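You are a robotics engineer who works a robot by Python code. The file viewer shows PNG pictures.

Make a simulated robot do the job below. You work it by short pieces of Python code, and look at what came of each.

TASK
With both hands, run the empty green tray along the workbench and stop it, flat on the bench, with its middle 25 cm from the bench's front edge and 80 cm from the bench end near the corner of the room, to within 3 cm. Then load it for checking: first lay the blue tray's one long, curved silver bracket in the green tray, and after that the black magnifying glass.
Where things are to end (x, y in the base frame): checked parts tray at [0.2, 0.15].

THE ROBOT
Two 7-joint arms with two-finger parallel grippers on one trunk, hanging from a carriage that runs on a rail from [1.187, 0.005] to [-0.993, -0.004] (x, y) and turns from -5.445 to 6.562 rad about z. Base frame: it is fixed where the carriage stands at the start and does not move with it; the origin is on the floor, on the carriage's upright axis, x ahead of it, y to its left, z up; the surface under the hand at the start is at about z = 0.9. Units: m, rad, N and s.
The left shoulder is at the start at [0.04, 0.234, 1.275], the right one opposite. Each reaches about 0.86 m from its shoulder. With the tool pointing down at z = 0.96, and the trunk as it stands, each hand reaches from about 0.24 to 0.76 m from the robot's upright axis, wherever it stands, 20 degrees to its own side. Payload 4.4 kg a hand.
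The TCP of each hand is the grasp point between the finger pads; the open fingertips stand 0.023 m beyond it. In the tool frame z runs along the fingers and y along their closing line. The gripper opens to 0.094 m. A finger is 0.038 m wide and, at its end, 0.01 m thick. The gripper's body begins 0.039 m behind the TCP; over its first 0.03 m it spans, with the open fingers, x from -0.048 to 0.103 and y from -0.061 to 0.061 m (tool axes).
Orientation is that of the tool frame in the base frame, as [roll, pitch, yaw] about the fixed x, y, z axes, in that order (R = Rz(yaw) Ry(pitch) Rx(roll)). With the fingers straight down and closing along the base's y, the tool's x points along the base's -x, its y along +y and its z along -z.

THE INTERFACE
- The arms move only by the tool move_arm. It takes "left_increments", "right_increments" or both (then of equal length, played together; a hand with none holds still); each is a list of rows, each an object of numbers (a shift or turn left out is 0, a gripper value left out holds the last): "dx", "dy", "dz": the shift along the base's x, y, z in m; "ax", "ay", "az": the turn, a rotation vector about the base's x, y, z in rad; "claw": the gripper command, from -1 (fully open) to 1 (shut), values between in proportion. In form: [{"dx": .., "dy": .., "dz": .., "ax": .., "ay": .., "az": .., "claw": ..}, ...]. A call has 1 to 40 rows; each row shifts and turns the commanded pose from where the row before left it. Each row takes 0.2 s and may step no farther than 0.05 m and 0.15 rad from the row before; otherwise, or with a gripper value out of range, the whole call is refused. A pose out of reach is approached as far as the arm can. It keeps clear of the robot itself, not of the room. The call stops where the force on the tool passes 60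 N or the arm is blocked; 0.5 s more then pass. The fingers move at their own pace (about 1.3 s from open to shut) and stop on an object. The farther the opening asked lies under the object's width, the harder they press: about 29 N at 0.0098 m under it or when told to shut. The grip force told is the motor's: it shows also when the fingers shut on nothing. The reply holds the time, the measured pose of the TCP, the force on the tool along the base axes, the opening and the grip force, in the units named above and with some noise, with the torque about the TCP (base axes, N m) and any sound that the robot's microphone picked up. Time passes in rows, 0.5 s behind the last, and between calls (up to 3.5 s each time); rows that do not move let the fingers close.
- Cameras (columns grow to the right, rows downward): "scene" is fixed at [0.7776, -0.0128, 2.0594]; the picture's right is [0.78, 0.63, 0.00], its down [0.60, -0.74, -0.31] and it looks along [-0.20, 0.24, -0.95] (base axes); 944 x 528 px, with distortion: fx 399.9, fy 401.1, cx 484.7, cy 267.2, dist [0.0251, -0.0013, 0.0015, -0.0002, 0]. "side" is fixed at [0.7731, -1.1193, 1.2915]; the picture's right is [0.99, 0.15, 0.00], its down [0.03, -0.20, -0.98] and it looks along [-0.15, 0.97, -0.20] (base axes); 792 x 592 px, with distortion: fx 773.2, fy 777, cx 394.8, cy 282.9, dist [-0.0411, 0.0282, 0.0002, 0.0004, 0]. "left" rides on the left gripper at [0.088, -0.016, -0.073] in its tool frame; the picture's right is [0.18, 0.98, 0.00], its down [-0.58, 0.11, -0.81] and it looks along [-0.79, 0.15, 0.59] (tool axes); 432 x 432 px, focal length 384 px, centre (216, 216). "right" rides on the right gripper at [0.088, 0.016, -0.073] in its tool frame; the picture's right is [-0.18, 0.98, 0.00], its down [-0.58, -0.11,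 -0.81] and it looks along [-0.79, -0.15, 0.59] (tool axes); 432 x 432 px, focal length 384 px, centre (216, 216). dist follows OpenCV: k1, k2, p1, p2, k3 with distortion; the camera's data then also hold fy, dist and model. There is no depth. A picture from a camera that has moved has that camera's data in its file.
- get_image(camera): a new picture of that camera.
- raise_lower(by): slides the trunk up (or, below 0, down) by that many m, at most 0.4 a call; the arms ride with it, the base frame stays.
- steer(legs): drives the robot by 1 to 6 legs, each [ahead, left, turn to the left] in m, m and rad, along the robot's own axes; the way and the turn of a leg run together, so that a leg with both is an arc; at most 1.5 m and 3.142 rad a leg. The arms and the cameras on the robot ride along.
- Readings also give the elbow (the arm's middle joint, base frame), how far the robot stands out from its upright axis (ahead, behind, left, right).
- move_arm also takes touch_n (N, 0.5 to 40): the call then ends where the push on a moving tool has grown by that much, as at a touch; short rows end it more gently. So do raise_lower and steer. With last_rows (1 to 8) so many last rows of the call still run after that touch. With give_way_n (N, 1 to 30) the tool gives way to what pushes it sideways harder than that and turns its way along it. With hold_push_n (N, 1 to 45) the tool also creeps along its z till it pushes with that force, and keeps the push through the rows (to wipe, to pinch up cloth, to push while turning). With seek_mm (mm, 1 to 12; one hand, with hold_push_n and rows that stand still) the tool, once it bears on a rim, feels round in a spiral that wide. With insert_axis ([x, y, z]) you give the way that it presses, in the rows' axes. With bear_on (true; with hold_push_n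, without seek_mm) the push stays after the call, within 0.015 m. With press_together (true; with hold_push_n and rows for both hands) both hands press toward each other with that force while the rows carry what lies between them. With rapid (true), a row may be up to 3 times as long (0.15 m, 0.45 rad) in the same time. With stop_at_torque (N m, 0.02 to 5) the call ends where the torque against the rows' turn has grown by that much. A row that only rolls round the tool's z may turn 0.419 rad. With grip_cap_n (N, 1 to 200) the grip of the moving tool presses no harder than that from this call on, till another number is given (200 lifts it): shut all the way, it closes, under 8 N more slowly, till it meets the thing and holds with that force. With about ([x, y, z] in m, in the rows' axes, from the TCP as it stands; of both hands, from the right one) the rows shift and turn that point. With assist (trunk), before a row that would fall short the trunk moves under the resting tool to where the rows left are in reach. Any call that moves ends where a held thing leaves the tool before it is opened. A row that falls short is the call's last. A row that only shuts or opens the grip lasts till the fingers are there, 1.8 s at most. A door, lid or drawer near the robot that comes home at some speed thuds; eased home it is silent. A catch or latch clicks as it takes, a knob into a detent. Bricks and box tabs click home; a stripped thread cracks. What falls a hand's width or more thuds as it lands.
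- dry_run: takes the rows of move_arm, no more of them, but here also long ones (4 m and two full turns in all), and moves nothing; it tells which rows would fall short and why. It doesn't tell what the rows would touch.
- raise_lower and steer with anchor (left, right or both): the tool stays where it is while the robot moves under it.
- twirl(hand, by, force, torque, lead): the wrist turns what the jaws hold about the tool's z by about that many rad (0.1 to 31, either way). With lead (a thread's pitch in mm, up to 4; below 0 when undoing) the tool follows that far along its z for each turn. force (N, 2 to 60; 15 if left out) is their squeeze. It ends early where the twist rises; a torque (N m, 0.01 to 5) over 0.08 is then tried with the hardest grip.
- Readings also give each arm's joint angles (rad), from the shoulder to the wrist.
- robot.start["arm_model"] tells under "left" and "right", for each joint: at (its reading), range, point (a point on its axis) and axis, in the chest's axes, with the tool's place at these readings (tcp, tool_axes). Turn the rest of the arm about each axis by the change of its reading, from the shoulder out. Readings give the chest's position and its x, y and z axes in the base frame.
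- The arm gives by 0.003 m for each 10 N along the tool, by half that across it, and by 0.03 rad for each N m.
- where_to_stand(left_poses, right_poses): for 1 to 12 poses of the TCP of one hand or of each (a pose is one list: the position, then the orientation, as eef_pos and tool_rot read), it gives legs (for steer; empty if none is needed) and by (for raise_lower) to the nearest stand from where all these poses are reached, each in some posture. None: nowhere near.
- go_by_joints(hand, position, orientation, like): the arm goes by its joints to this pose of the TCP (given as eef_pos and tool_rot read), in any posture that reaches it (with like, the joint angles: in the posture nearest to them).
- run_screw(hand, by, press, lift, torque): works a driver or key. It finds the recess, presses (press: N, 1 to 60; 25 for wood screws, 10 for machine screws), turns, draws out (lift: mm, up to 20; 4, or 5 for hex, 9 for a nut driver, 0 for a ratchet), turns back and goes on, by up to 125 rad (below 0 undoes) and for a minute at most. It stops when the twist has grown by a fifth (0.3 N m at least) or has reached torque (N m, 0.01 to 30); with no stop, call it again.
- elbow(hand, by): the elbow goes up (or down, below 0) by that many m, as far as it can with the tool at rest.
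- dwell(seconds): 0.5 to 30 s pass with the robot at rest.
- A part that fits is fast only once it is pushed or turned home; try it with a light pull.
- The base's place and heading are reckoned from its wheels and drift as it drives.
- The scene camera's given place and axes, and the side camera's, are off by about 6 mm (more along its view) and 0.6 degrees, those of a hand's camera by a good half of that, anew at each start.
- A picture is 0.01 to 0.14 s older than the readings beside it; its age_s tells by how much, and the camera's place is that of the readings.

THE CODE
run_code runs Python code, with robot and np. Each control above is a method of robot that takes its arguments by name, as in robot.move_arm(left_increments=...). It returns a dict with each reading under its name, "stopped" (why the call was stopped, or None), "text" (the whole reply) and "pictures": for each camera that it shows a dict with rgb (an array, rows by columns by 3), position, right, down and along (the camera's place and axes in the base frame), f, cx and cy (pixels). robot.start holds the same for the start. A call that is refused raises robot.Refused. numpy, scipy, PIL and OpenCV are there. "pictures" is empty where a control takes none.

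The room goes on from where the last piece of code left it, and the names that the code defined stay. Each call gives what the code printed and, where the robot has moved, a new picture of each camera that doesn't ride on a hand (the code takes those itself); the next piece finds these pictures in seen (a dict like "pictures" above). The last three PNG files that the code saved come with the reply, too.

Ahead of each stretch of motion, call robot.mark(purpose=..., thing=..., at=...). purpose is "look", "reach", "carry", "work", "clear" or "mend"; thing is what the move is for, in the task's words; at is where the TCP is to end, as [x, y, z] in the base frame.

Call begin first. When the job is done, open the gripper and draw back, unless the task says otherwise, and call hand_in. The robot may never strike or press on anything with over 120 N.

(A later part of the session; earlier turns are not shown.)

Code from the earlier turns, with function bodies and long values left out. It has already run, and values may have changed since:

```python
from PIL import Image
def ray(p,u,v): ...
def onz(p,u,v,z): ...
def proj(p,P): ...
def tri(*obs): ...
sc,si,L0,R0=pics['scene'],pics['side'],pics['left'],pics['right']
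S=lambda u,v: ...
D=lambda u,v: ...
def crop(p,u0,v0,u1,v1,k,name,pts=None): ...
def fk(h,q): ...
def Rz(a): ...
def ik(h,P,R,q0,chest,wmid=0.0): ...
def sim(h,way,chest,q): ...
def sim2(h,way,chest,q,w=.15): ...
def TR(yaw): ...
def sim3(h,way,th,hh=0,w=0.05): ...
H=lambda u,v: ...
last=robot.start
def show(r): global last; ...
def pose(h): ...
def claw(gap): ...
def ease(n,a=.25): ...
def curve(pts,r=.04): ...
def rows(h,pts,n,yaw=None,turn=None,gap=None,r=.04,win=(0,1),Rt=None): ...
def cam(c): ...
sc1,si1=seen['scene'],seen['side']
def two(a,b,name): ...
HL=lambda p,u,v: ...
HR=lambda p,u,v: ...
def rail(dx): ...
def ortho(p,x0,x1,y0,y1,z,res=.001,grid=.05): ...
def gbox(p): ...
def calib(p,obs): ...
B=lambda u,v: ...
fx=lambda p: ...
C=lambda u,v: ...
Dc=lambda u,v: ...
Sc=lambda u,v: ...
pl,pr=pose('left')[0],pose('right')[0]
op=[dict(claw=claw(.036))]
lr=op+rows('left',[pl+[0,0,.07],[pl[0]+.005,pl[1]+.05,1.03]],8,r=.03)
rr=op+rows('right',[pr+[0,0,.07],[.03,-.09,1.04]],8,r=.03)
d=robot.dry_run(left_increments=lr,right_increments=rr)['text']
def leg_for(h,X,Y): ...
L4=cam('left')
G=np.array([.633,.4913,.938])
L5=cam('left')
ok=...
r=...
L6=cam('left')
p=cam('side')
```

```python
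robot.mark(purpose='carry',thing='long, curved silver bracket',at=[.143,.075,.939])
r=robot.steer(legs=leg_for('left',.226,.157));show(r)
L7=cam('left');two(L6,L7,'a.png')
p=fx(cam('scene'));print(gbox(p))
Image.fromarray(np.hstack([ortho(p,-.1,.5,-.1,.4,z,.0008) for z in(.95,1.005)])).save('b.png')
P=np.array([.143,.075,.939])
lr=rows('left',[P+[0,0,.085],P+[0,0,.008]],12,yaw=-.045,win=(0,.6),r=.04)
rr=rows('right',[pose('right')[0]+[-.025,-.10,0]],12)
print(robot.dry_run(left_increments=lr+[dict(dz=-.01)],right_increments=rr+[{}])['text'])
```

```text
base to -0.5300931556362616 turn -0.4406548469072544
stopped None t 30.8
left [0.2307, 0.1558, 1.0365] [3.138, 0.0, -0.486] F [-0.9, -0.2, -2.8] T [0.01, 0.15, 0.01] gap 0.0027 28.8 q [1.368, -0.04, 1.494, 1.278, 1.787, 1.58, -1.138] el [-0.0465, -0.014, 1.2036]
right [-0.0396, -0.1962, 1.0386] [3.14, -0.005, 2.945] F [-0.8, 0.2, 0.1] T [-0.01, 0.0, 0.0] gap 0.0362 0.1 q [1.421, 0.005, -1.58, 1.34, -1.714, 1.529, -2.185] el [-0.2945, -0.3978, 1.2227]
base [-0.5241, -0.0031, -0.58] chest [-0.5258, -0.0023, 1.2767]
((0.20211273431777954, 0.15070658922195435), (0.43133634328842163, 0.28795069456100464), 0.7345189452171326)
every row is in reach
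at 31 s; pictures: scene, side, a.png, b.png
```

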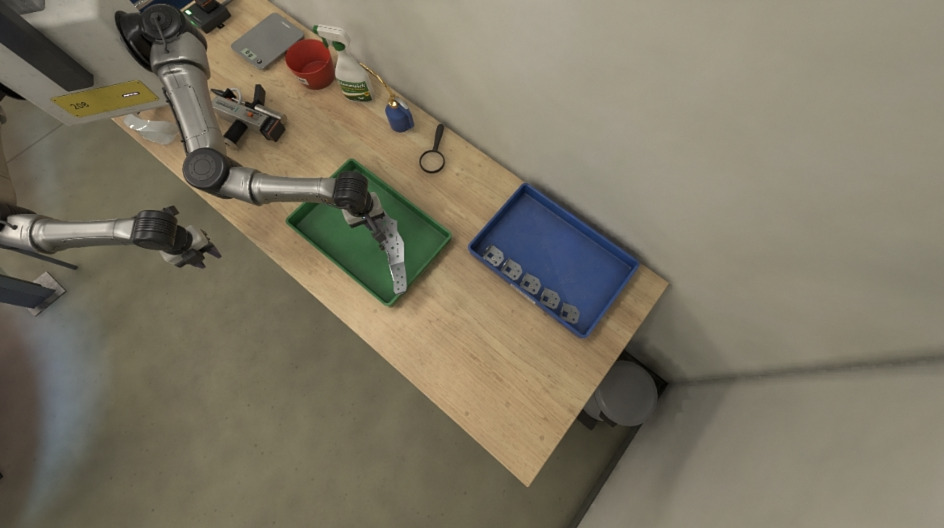

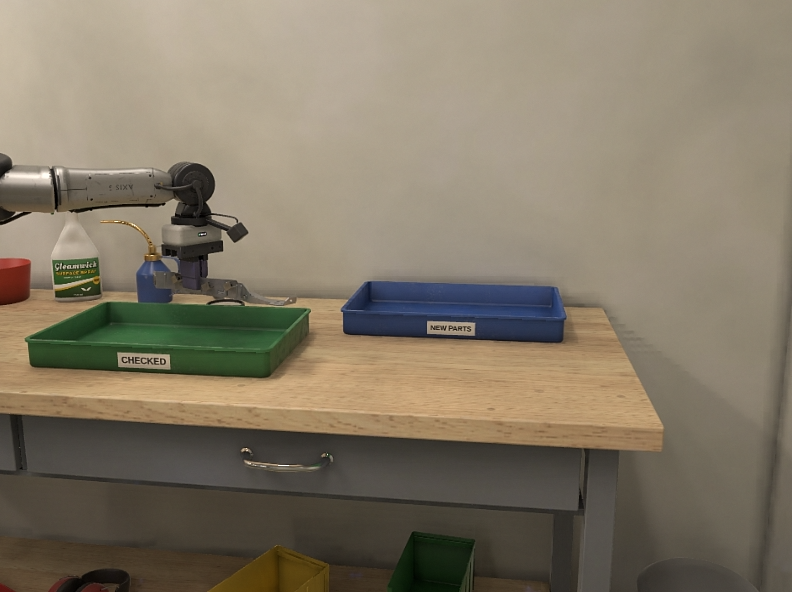

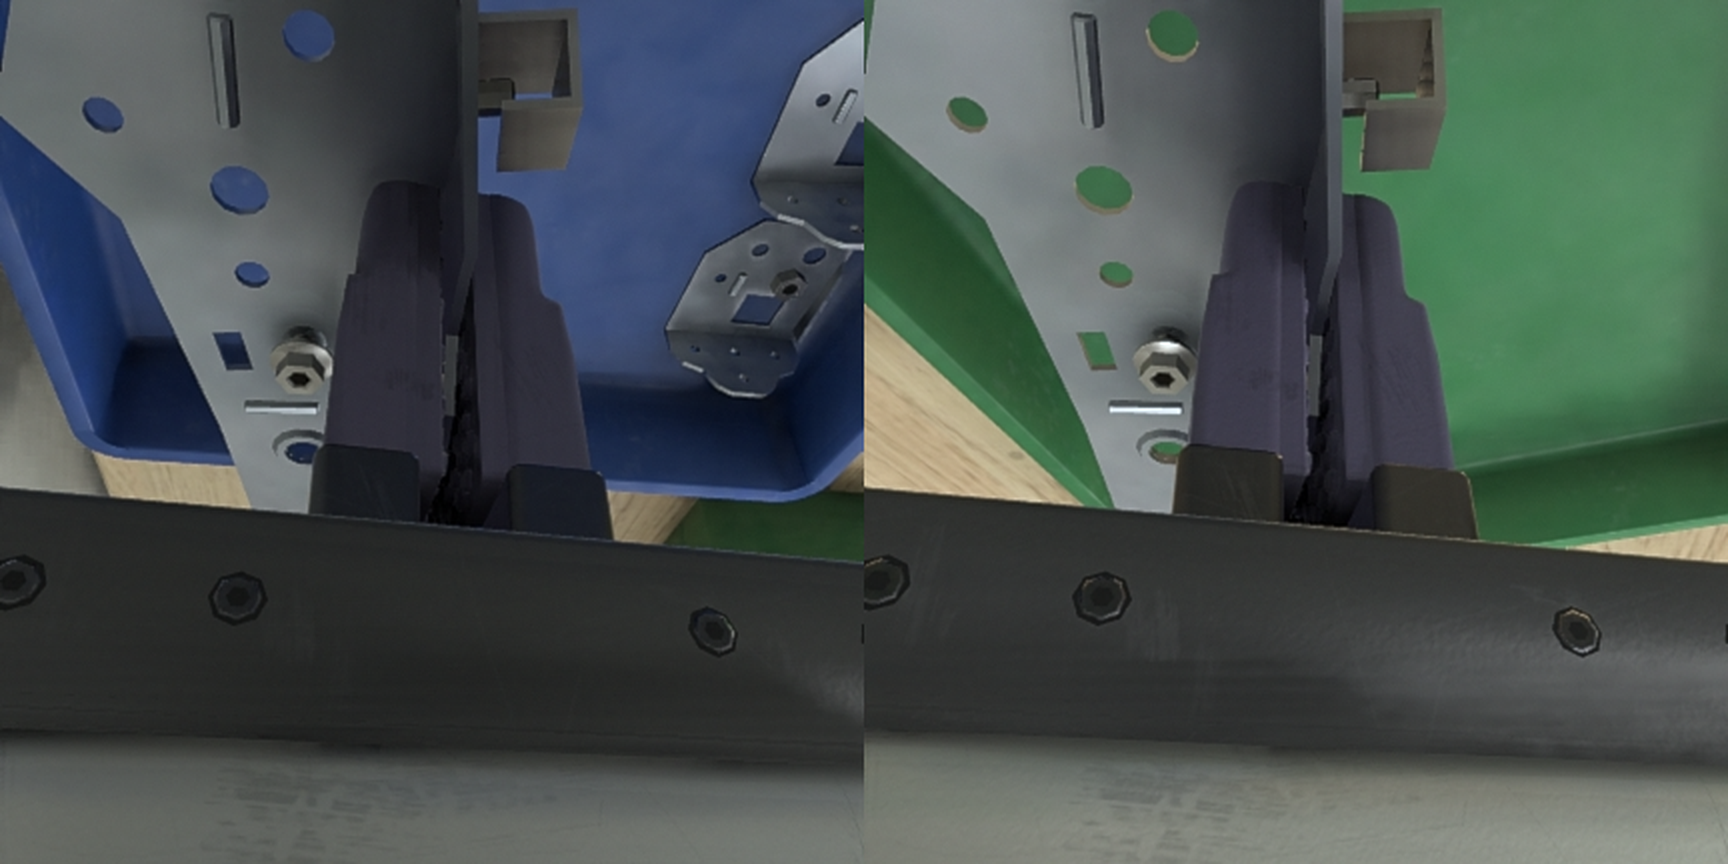

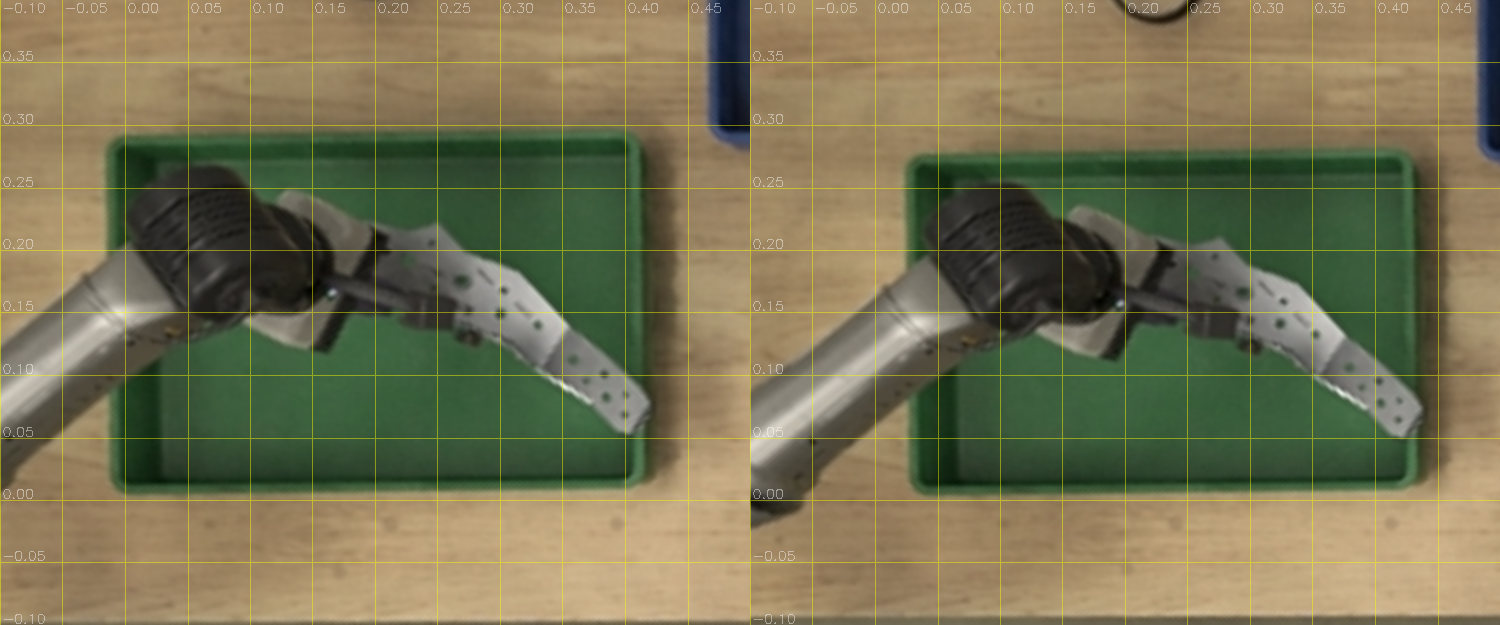

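```python
r=robot.move_arm(left_increments=lr,right_increments=rr);show(r)
assert r['stopped'] is None
r=robot.move_arm(left_increments=[dict(dz=-.003),dict(dz=-.002),dict(dz=-.002),dict(dz=-.001),{},{}],touch_n=4);show(r)
L8=cam('left');two(L7,L8,'a.png')
p=fx(cam('scene'));q=fx(si1)
Image.fromarray(ortho(p,-.1,.3,.38,.65,.91,.0004,.02)).save('b.png')
crop(q,90,205,270,325,8,'c.png')
```

```text
stopped None t 33.7
left [0.1421, 0.076, 0.9471] [-3.141, -0.002, -0.044] F [-0.9, -0.2, -3.0] T [-0.02, 0.07, 0.0] gap 0.0027 29.2 q [1.244, -0.347, 1.588, 1.564, 1.878, 1.44, -0.703] el [-0.1304, -0.1011, 1.1583]
right [-0.0635, -0.2978, 1.0383] [3.14, -0.003, 2.945] F [0.1, 0.5, 0.7] T [0.02, 0.04, -0.01] gap 0.0362 0.1 q [1.428, 0.225, -1.578, 1.44, -1.702, 1.517, -2.306] el [-0.3433, -0.4642, 1.2229]
base [-0.5244, -0.0031, -0.58] chest [-0.5259, -0.0023, 1.2767]
   left joints allow a turn about the tool's z of [2.618, -3.665]
   right joints allow a turn about the tool's z of [5.411, -0.698]
stopped None t 35.7
left [0.1429, 0.0752, 0.9398] [-3.141, -0.001, -0.044] F [-0.5, -0.3, -2.7] T [-0.04, 0.06, -0.03] gap 0.0027 29.4 q [1.234, -0.342, 1.593, 1.546, 1.887, 1.428, -0.696] el [-0.132, -0.0999, 1.1555]
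right [-0.0635, -0.2976, 1.0383] [3.14, -0.003, 2.945] F [-0.5, 0.2, -0.3] T [0.02, -0.01, -0.02] gap 0.0362 0.0 q [1.428, 0.225, -1.578, 1.44, -1.702, 1.517, -2.304] el [-0.3433, -0.4642, 1.2229]
base [-0.5244, -0.0031, -0.58] chest [-0.5259, -0.0023, 1.2767]
   left_mean force [0.1, 0.1, -2.54]
   right_mean force [0.09, -0.16, -0.04]
   left joints allow a turn about the tool's z of [2.793, -3.665]
at 36 s; pictures: scene, side, a.png, b.png, c.png
```

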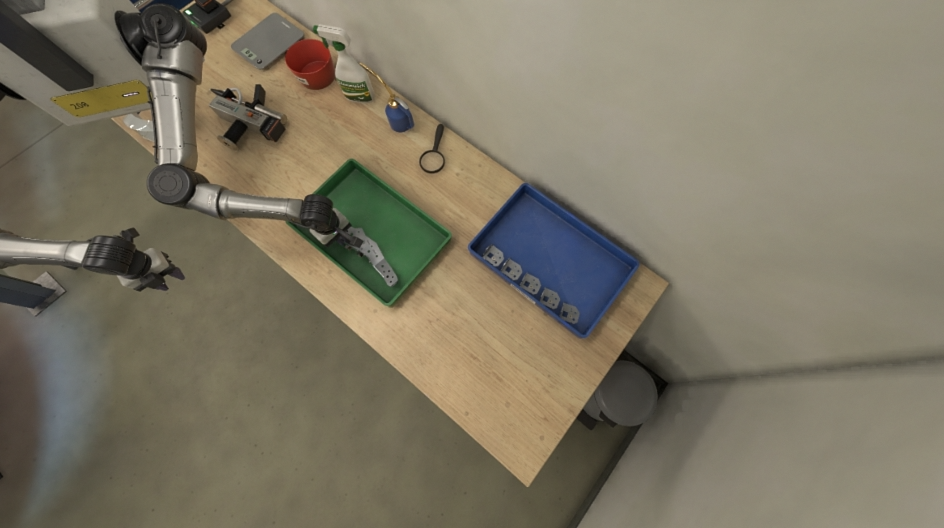

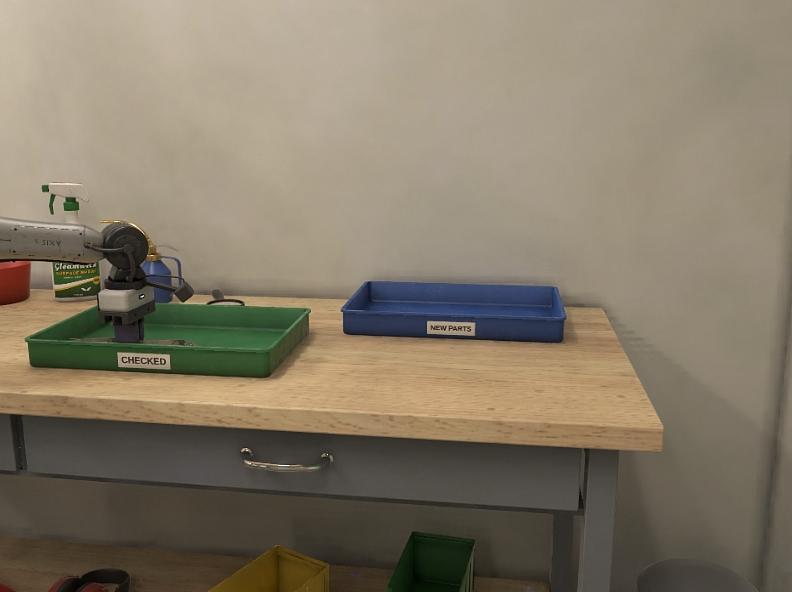

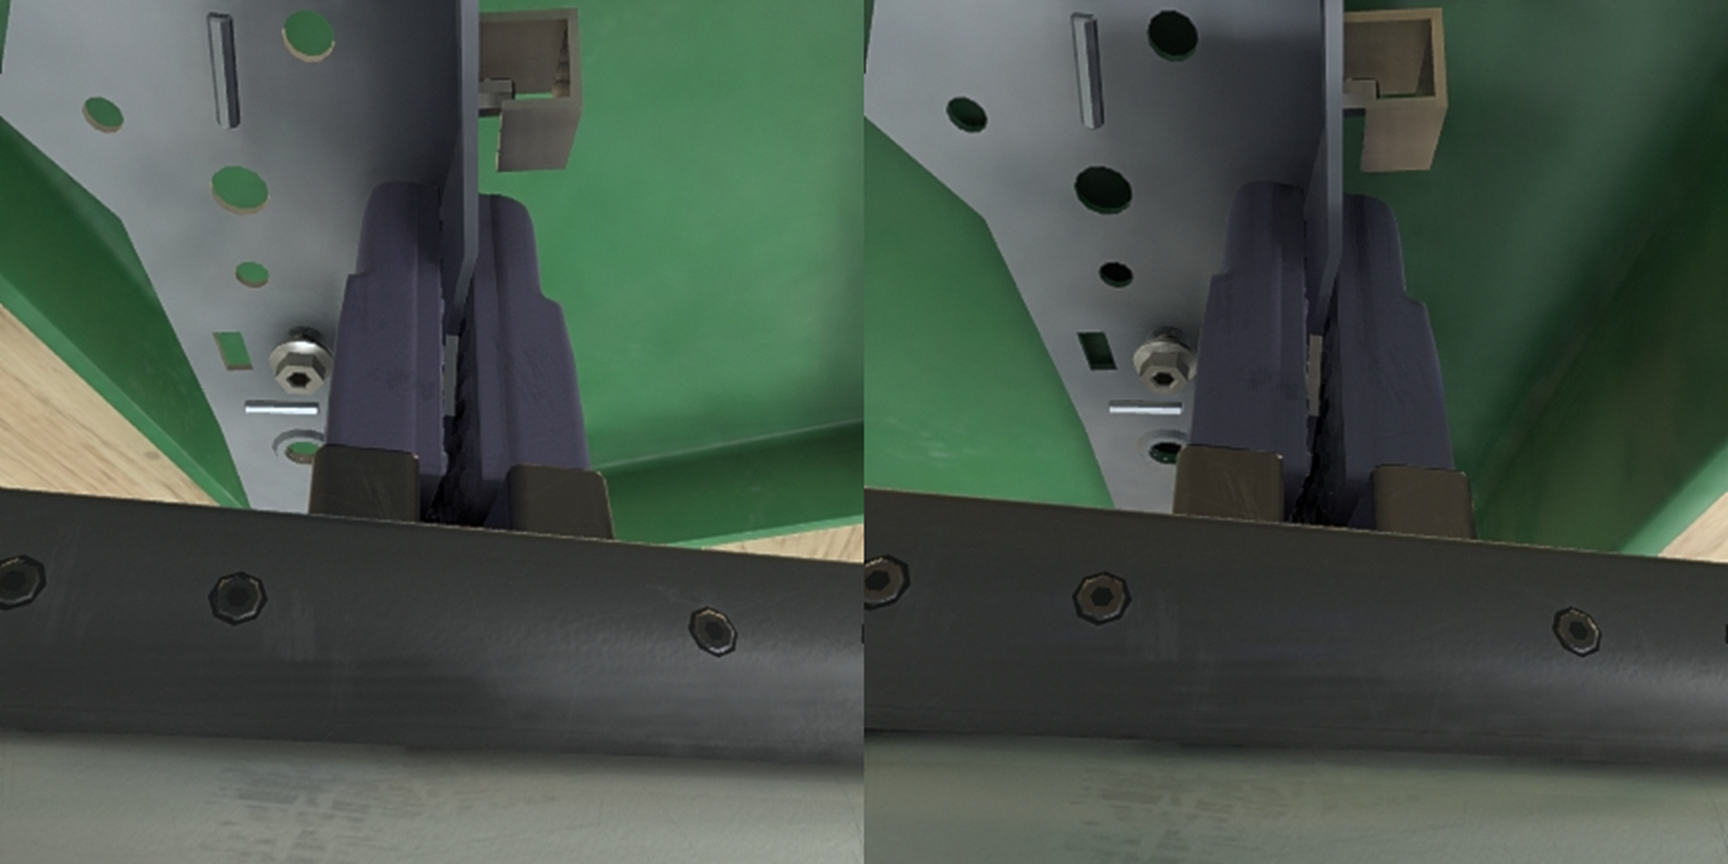

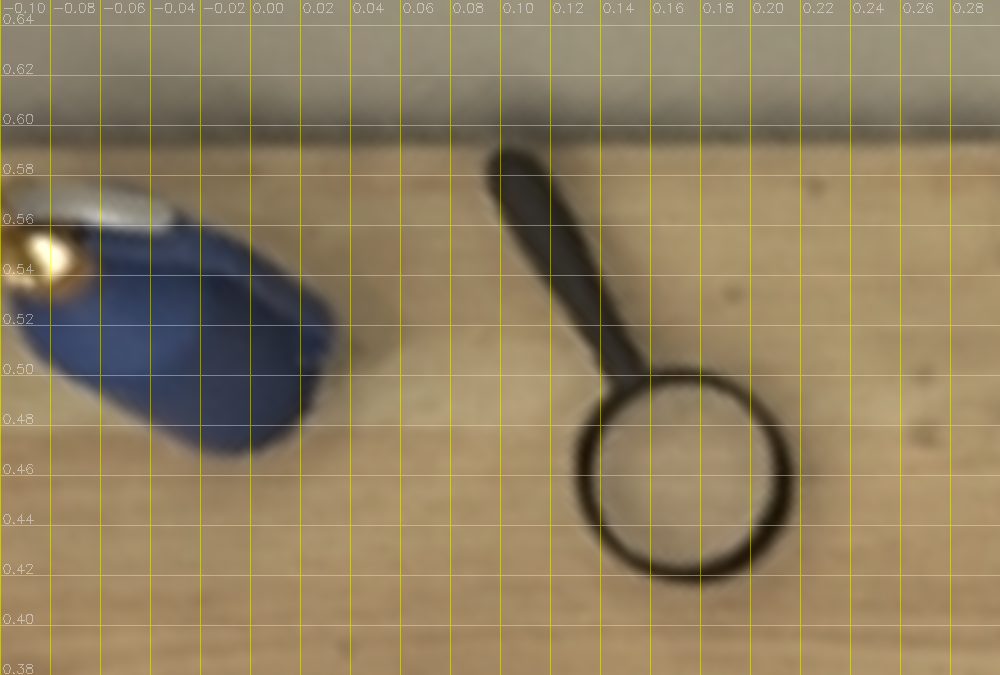

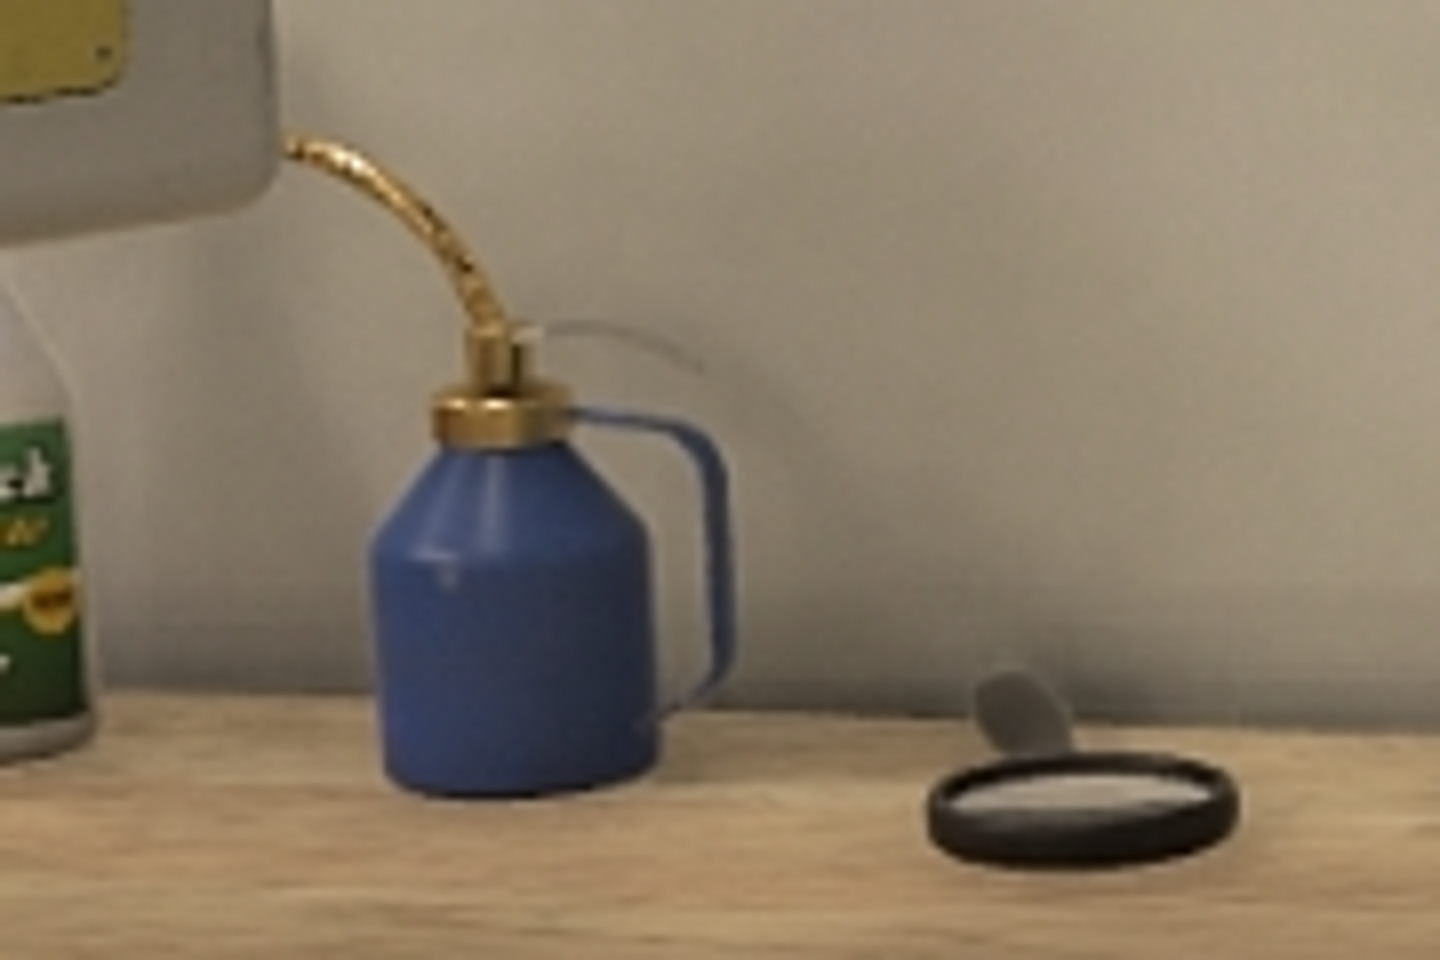

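```python
r=robot.move_arm(left_increments=[dict(dz=-.001),dict(dz=-.001),dict(dz=-.0005),{},{}],touch_n=3);show(r)
if r['left_wrist_force'][2]>-1.2:
    pl=pose('left')[0];M=np.array([.140,.521,.925])
    lr=rows('left',[[pl[0],pl[1],1.02],[M[0],M[1]-.06,1.02],[M[0],M[1],.98]],18,yaw=-1.061,gap=.045,win=(.14,.9),r=.05)
    for k in range(4): lr[k]['claw']=claw(.022)
    d=robot.dry_run(left_increments=lr+[dict(dz=-.055)])['text'];print(d);assert 'every row' in d
    robot.mark(purpose='clear',thing='long, curved silver bracket',at=[float(pl[0]),float(pl[1]),float(pl[2])])
    r=robot.move_arm(left_increments=[dict(claw=claw(.022))]);show(r)
    robot.mark(purpose='reach',thing='black magnifying glass',at=M.tolist())
    r=robot.move_arm(left_increments=lr);show(r)
    L9=cam('left');Image.fromarray(L9['rgb']).resize((864,864),Image.LANCZOS).save('a.png')
    Image.fromarray(ortho(L9,0,.3,.44,.65,.91,.0003,.02)).save('b.png')
```

```text
stopped stopped in row 3 (left hand): the force on the tool changed by as much as was asked; the commanded pose now lies on the row's line, as far along as the tool got t 36.8
left [0.1431, 0.0756, 0.9396] [-3.141, -0.002, -0.044] F [0.1, 0.5, -1.6] T [-0.05, 0.12, 0.02] gap 0.0027 29.1 q [1.234, -0.342, 1.593, 1.546, 1.887, 1.428, -0.696] el [-0.1312, -0.0968, 1.156]
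right [-0.0635, -0.2976, 1.0383] [3.14, -0.005, 2.945] F [-0.4, -0.5, 0.6] T [-0.04, 0.02, 0.04] gap 0.0362 0.1 q [1.428, 0.225, -1.578, 1.44, -1.702, 1.517, -2.304] el [-0.3433, -0.4642, 1.2229]
base [-0.5244, -0.0031, -0.58] chest [-0.5259, -0.0023, 1.2766]
   left joints allow a turn about the tool's z of [2.793, -3.665]
   stopped in row 3 (left hand) the force on the tool changed by as much as was asked; the commanded pose now lies on the row's line, as far along as the tool got
at 37 s; pictures: scene, side
```

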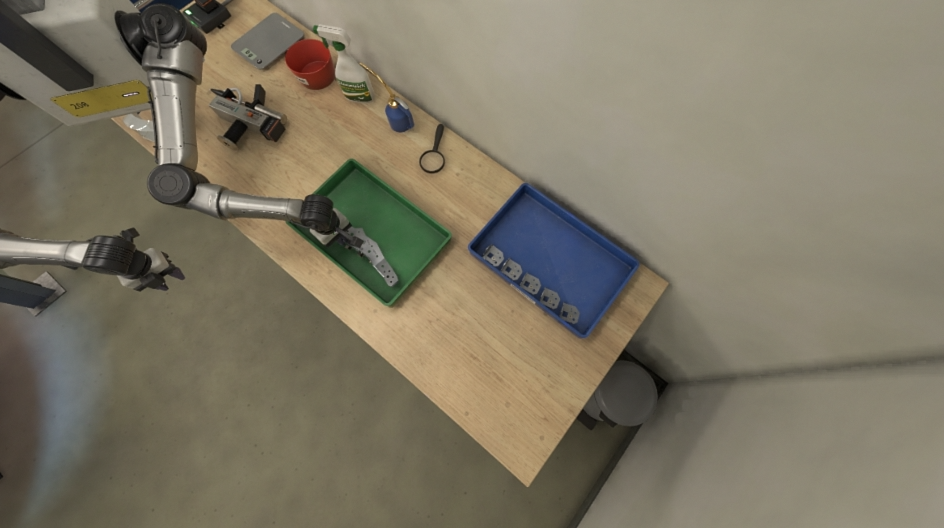

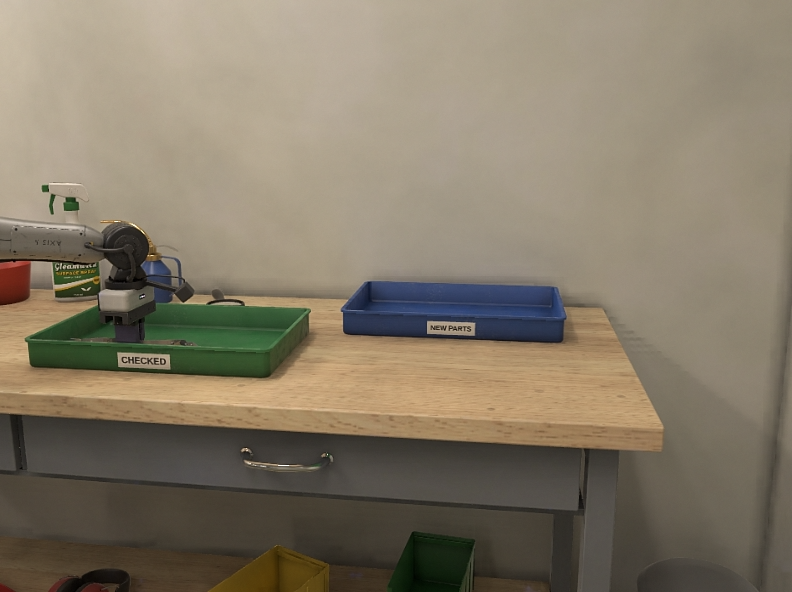

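```python
pl=pose('left')[0];M=np.array([.140,.521,.925])
lr=rows('left',[[pl[0],pl[1],1.025],[M[0],M[1]-.06,1.02],[M[0],M[1],.98]],18,yaw=-1.061,gap=.045,win=(.14,.9),r=.045)
for k in range(4): lr[k]['claw']=claw(.022)
d=robot.dry_run(left_increments=lr+[dict(dz=-.055)])['text'];print(d);assert 'every row' in d
robot.mark(purpose='clear',thing='long, curved silver bracket',at=[float(pl[0]),float(pl[1]),float(pl[2])])
r=robot.move_arm(left_increments=[dict(claw=claw(.022))]);show(r)
assert r['left_finger_gap']>.018
robot.mark(purpose='reach',thing='black magnifying glass',at=M.tolist())
r=robot.move_arm(left_increments=lr);show(r)
L9=cam('left');Image.fromarray(L9['rgb']).resize((864,864),Image.LANCZOS).save('a.png')
Image.fromarray(ortho(L9,0,.3,.44,.65,.91,.0003,.02)).save('b.png')
```

```text
every row is in reach
stopped None t 38.1
left [0.1432, 0.0756, 0.9396] [-3.141, -0.002, -0.044] F [0.3, 0.0, 0.6] T [0.0, 0.0, -0.01] gap 0.0218 0.1 q [1.234, -0.342, 1.593, 1.546, 1.888, 1.428, -0.696] el [-0.1312, -0.0968, 1.156]
right [-0.0633, -0.2976, 1.0383] [3.14, -0.003, 2.945] F [0.4, -0.3, 0.7] T [0.02, 0.0, -0.01] gap 0.0362 0.0 q [1.428, 0.225, -1.578, 1.44, -1.702, 1.517, -2.304] el [-0.3433, -0.4642, 1.2229]
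base [-0.5244, -0.0031, -0.58] chest [-0.5258, -0.0023, 1.2767]
   left_mean force [-0.01, -0.15, -0.32]
   right_mean force [-0.02, -0.1, -0.12]
   left joints allow a turn about the tool's z of [2.793, -3.665]
stopped None t 42.2
left [0.1391, 0.521, 0.9772] [-3.141, 0.004, -1.064] F [0.9, -0.3, -0.6] T [-0.03, 0.0, 0.0] gap 0.0451 0.0 q [1.114, 0.616, 1.635, 1.112, 1.991, 1.585, -2.22] el [-0.017, 0.2319, 1.1472]
right [-0.0633, -0.2977, 1.0384] [3.14, -0.003, 2.945] F [0.6, 0.8, -1.2] T [0.03, 0.02, 0.02] gap 0.0362 0.2 q [1.428, 0.225, -1.578, 1.44, -1.702, 1.517, -2.304] el [-0.3433, -0.4642, 1.2229]
base [-0.5244, -0.0031, -0.58] chest [-0.5257, -0.0023, 1.2767]
   left joints allow a turn about the tool's z of [0.873, -5.236]
at 42 s; pictures: scene, side, a.png, b.png
```

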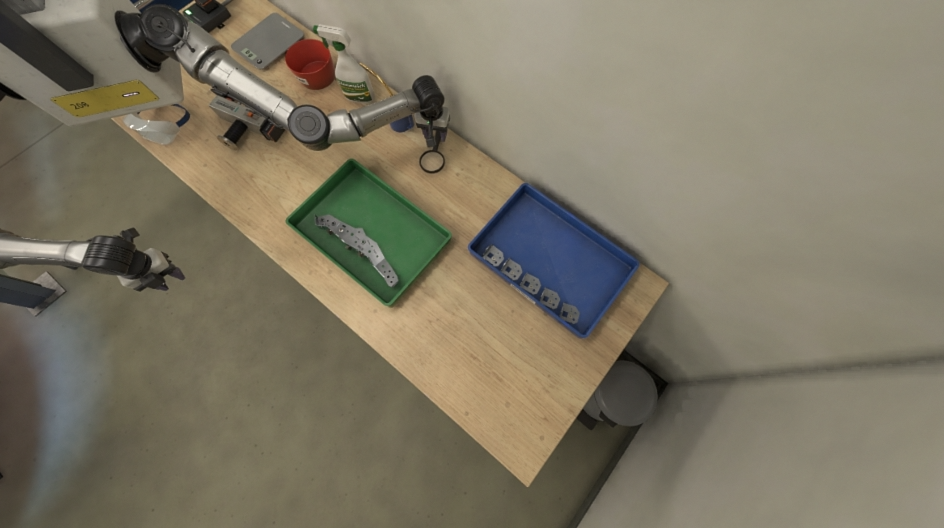

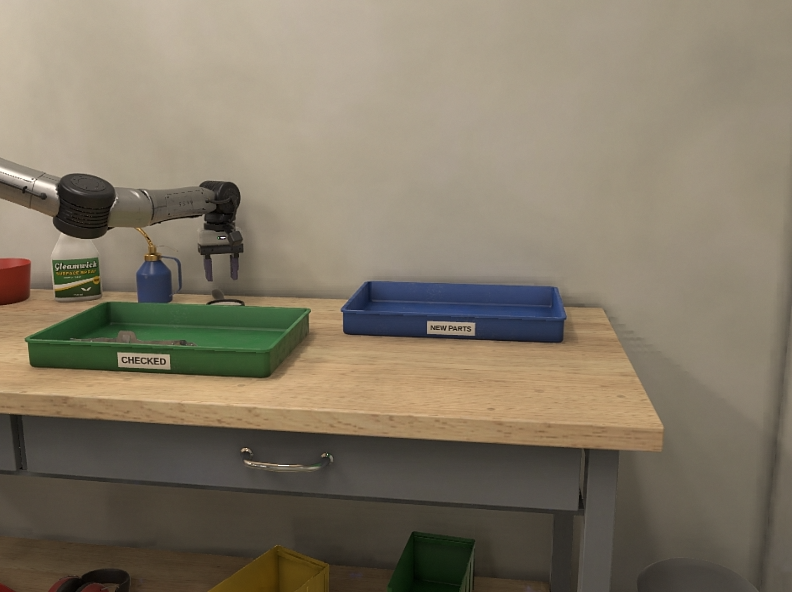

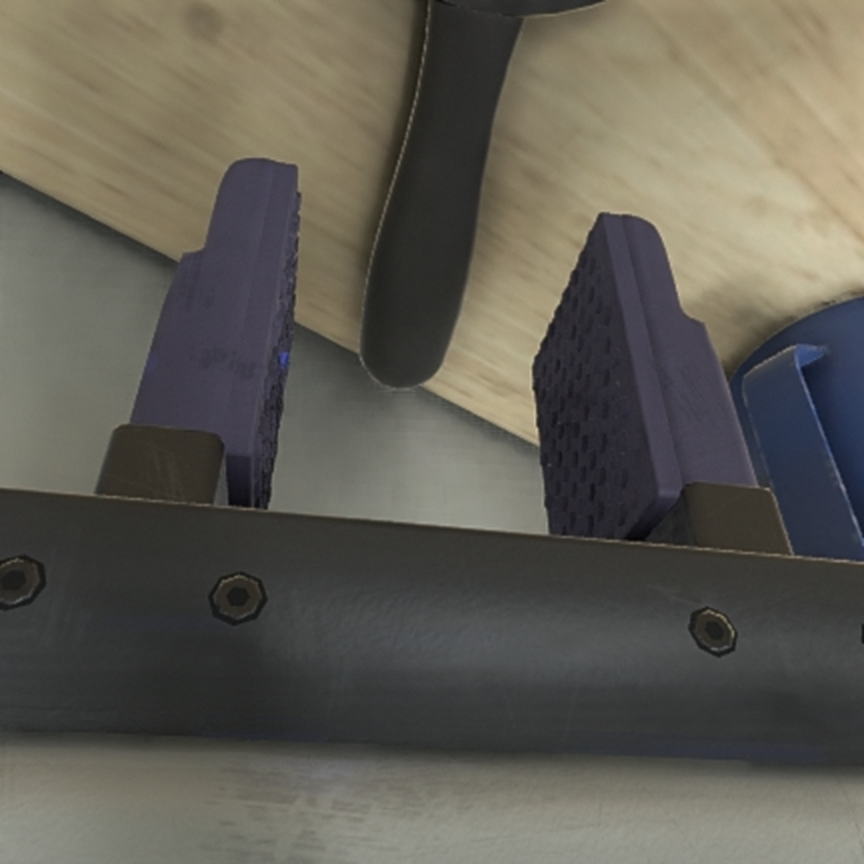

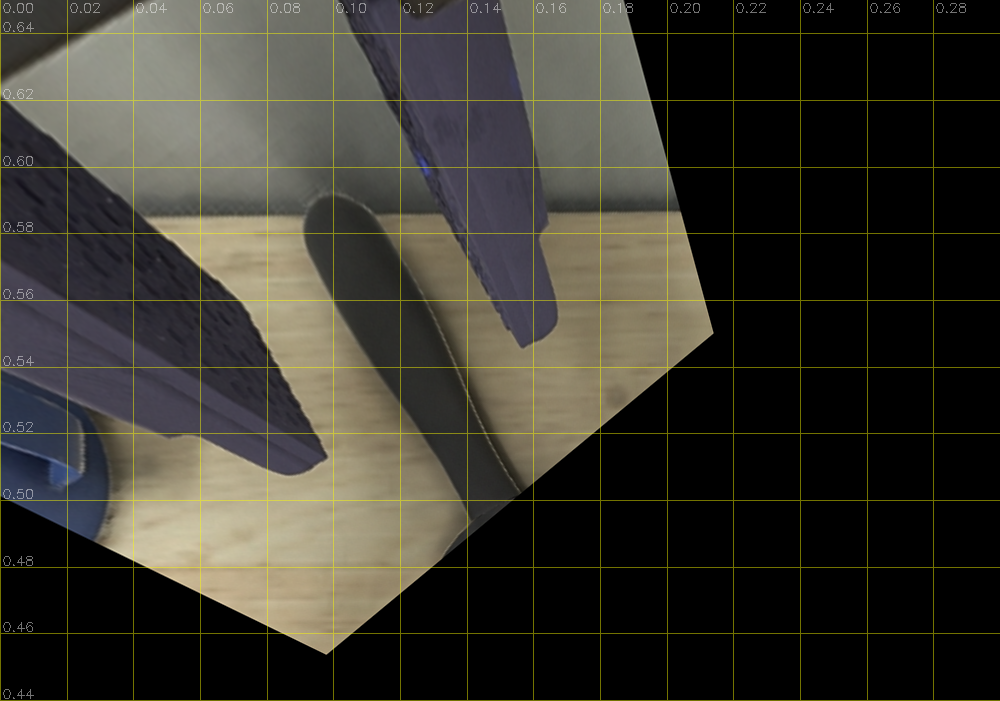

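```python
print('oil can handle',tri(HL(L9,850,520),(fx(si1),90+728/8,205+620/8)))
M=np.array([.1362,.520,.925])
robot.mark(purpose='reach',thing='black magnifying glass',at=M.tolist())
r=robot.move_arm(left_increments=rows('left',[M],6,yaw=-1.057,gap=.038)+[dict(claw=1)]);show(r)
L10=cam('left');Image.fromarray(L10['rgb']).resize((864,864),Image.LANCZOS).save('a.png')
Image.fromarray(ortho(fx(cam('scene')),-.1,.5,-.05,.62,.906,.0007)).save('b.png')
```

```text
oil can handle (array([0.039 , 0.5074, 0.9551]), [0.0133, 0.0133])
stopped None t 44.5
left [0.1369, 0.5197, 0.9258] [3.14, -0.003, -1.056] F [0.4, 0.0, 0.0] T [0.04, -0.02, 0.01] gap 0.0202 28.8 q [1.037, 0.616, 1.724, 1.04, 2.028, 1.499, -2.185] el [-0.0265, 0.2419, 1.1261]
right [-0.0633, -0.2976, 1.0384] [3.14, -0.003, 2.945] F [0.3, 0.2, 0.7] T [0.0, -0.02, 0.01] gap 0.0362 0.1 q [1.428, 0.225, -1.578, 1.44, -1.702, 1.517, -2.304] el [-0.3433, -0.4642, 1.2229]
base [-0.5244, -0.0031, -0.58] chest [-0.5258, -0.0023, 1.2767]
   left joints allow a turn about the tool's z of [0.873, -5.236]
at 45 s; pictures: scene, side, a.png, b.png
```

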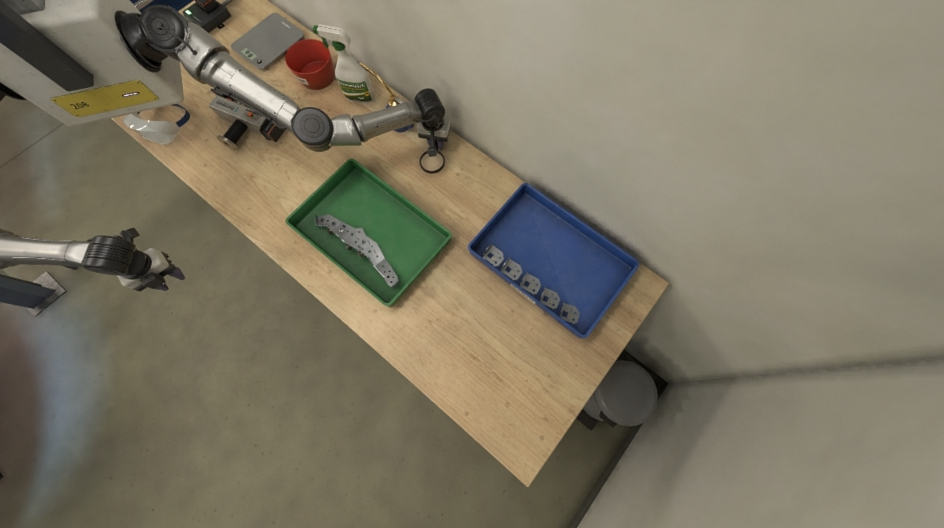

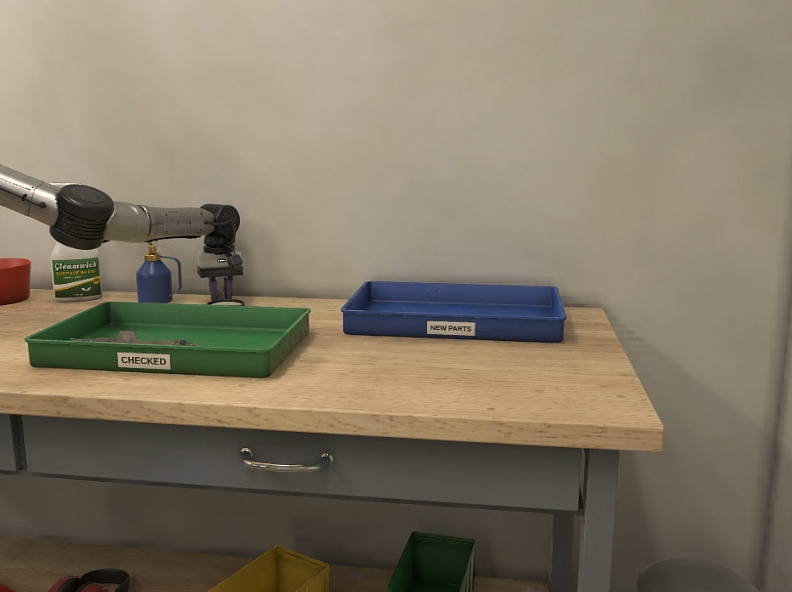

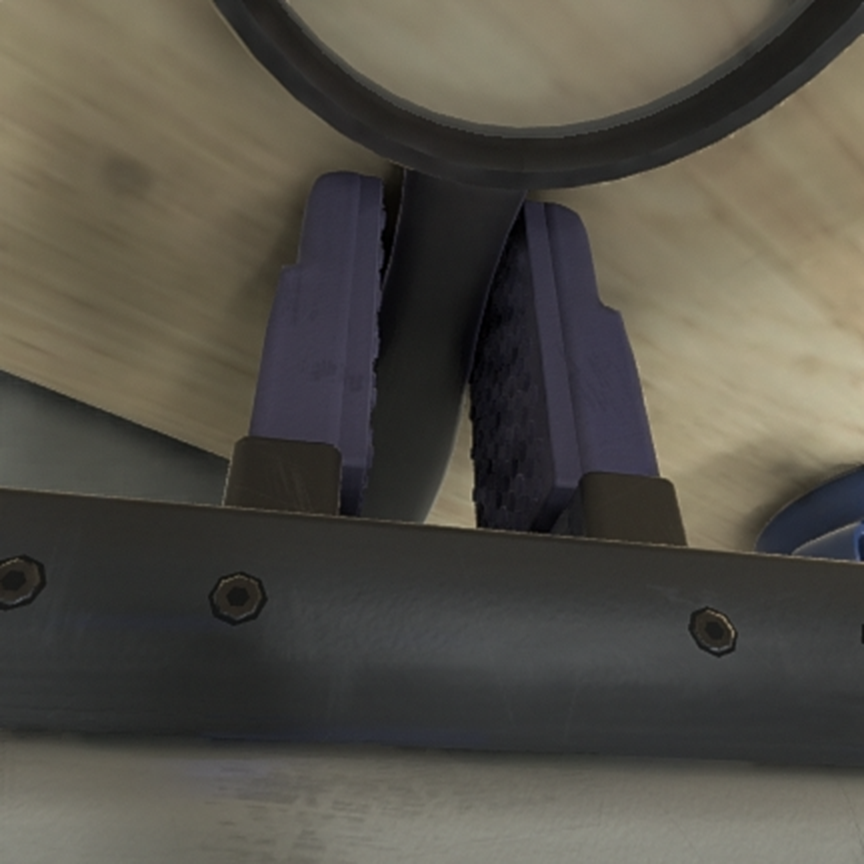

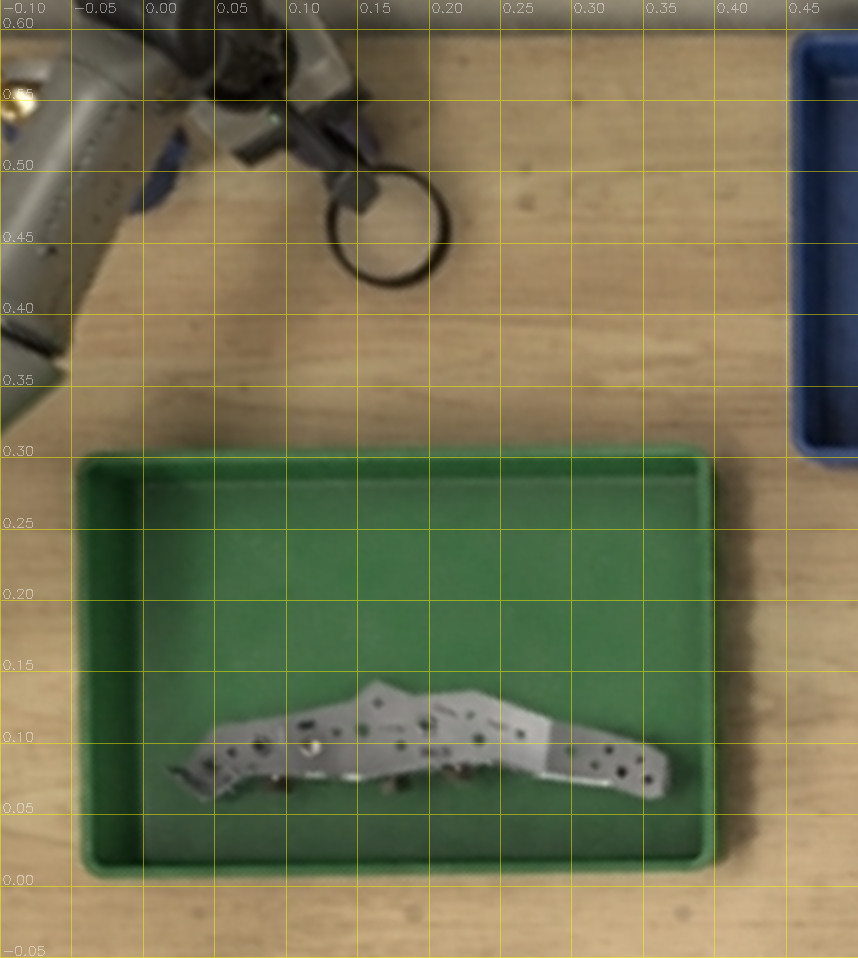

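```python
P=np.array([.185,.214,.930])
robot.mark(purpose='carry',thing='black magnifying glass',at=P.tolist())
pl=pose('left')[0]
r=robot.move_arm(left_increments=rows('left',[pl+[.002,-.004,.06],[.15,.45,1.015]],8,yaw=-.95,win=(.5,1),r=.035));show(r)
L11=cam('left');two(L10,L11,'a.png')
crop(cam('side'),110,170,330,330,6,'b.png')
```

```text
stopped None t 46.6
left [0.1497, 0.4496, 1.0156] [3.141, 0.003, -0.95] F [0.9, 0.2, -1.1] T [0.0, 0.09, -0.01] gap 0.0202 28.9 q [1.218, 0.442, 1.559, 1.316, 1.918, 1.642, -2.112] el [-0.0054, 0.1627, 1.1642]
right [-0.0634, -0.2977, 1.0384] [3.14, -0.003, 2.945] F [-1.1, -0.3, 0.2] T [0.02, 0.02, -0.01] gap 0.0362 0.0 q [1.428, 0.225, -1.578, 1.44, -1.702, 1.517, -2.304] el [-0.3433, -0.4642, 1.2229]
base [-0.5244, -0.0031, -0.58] chest [-0.5258, -0.0024, 1.2767]
   left joints allow a turn about the tool's z of [1.047, -5.061]
at 47 s; pictures: scene, side, a.png, b.png
```

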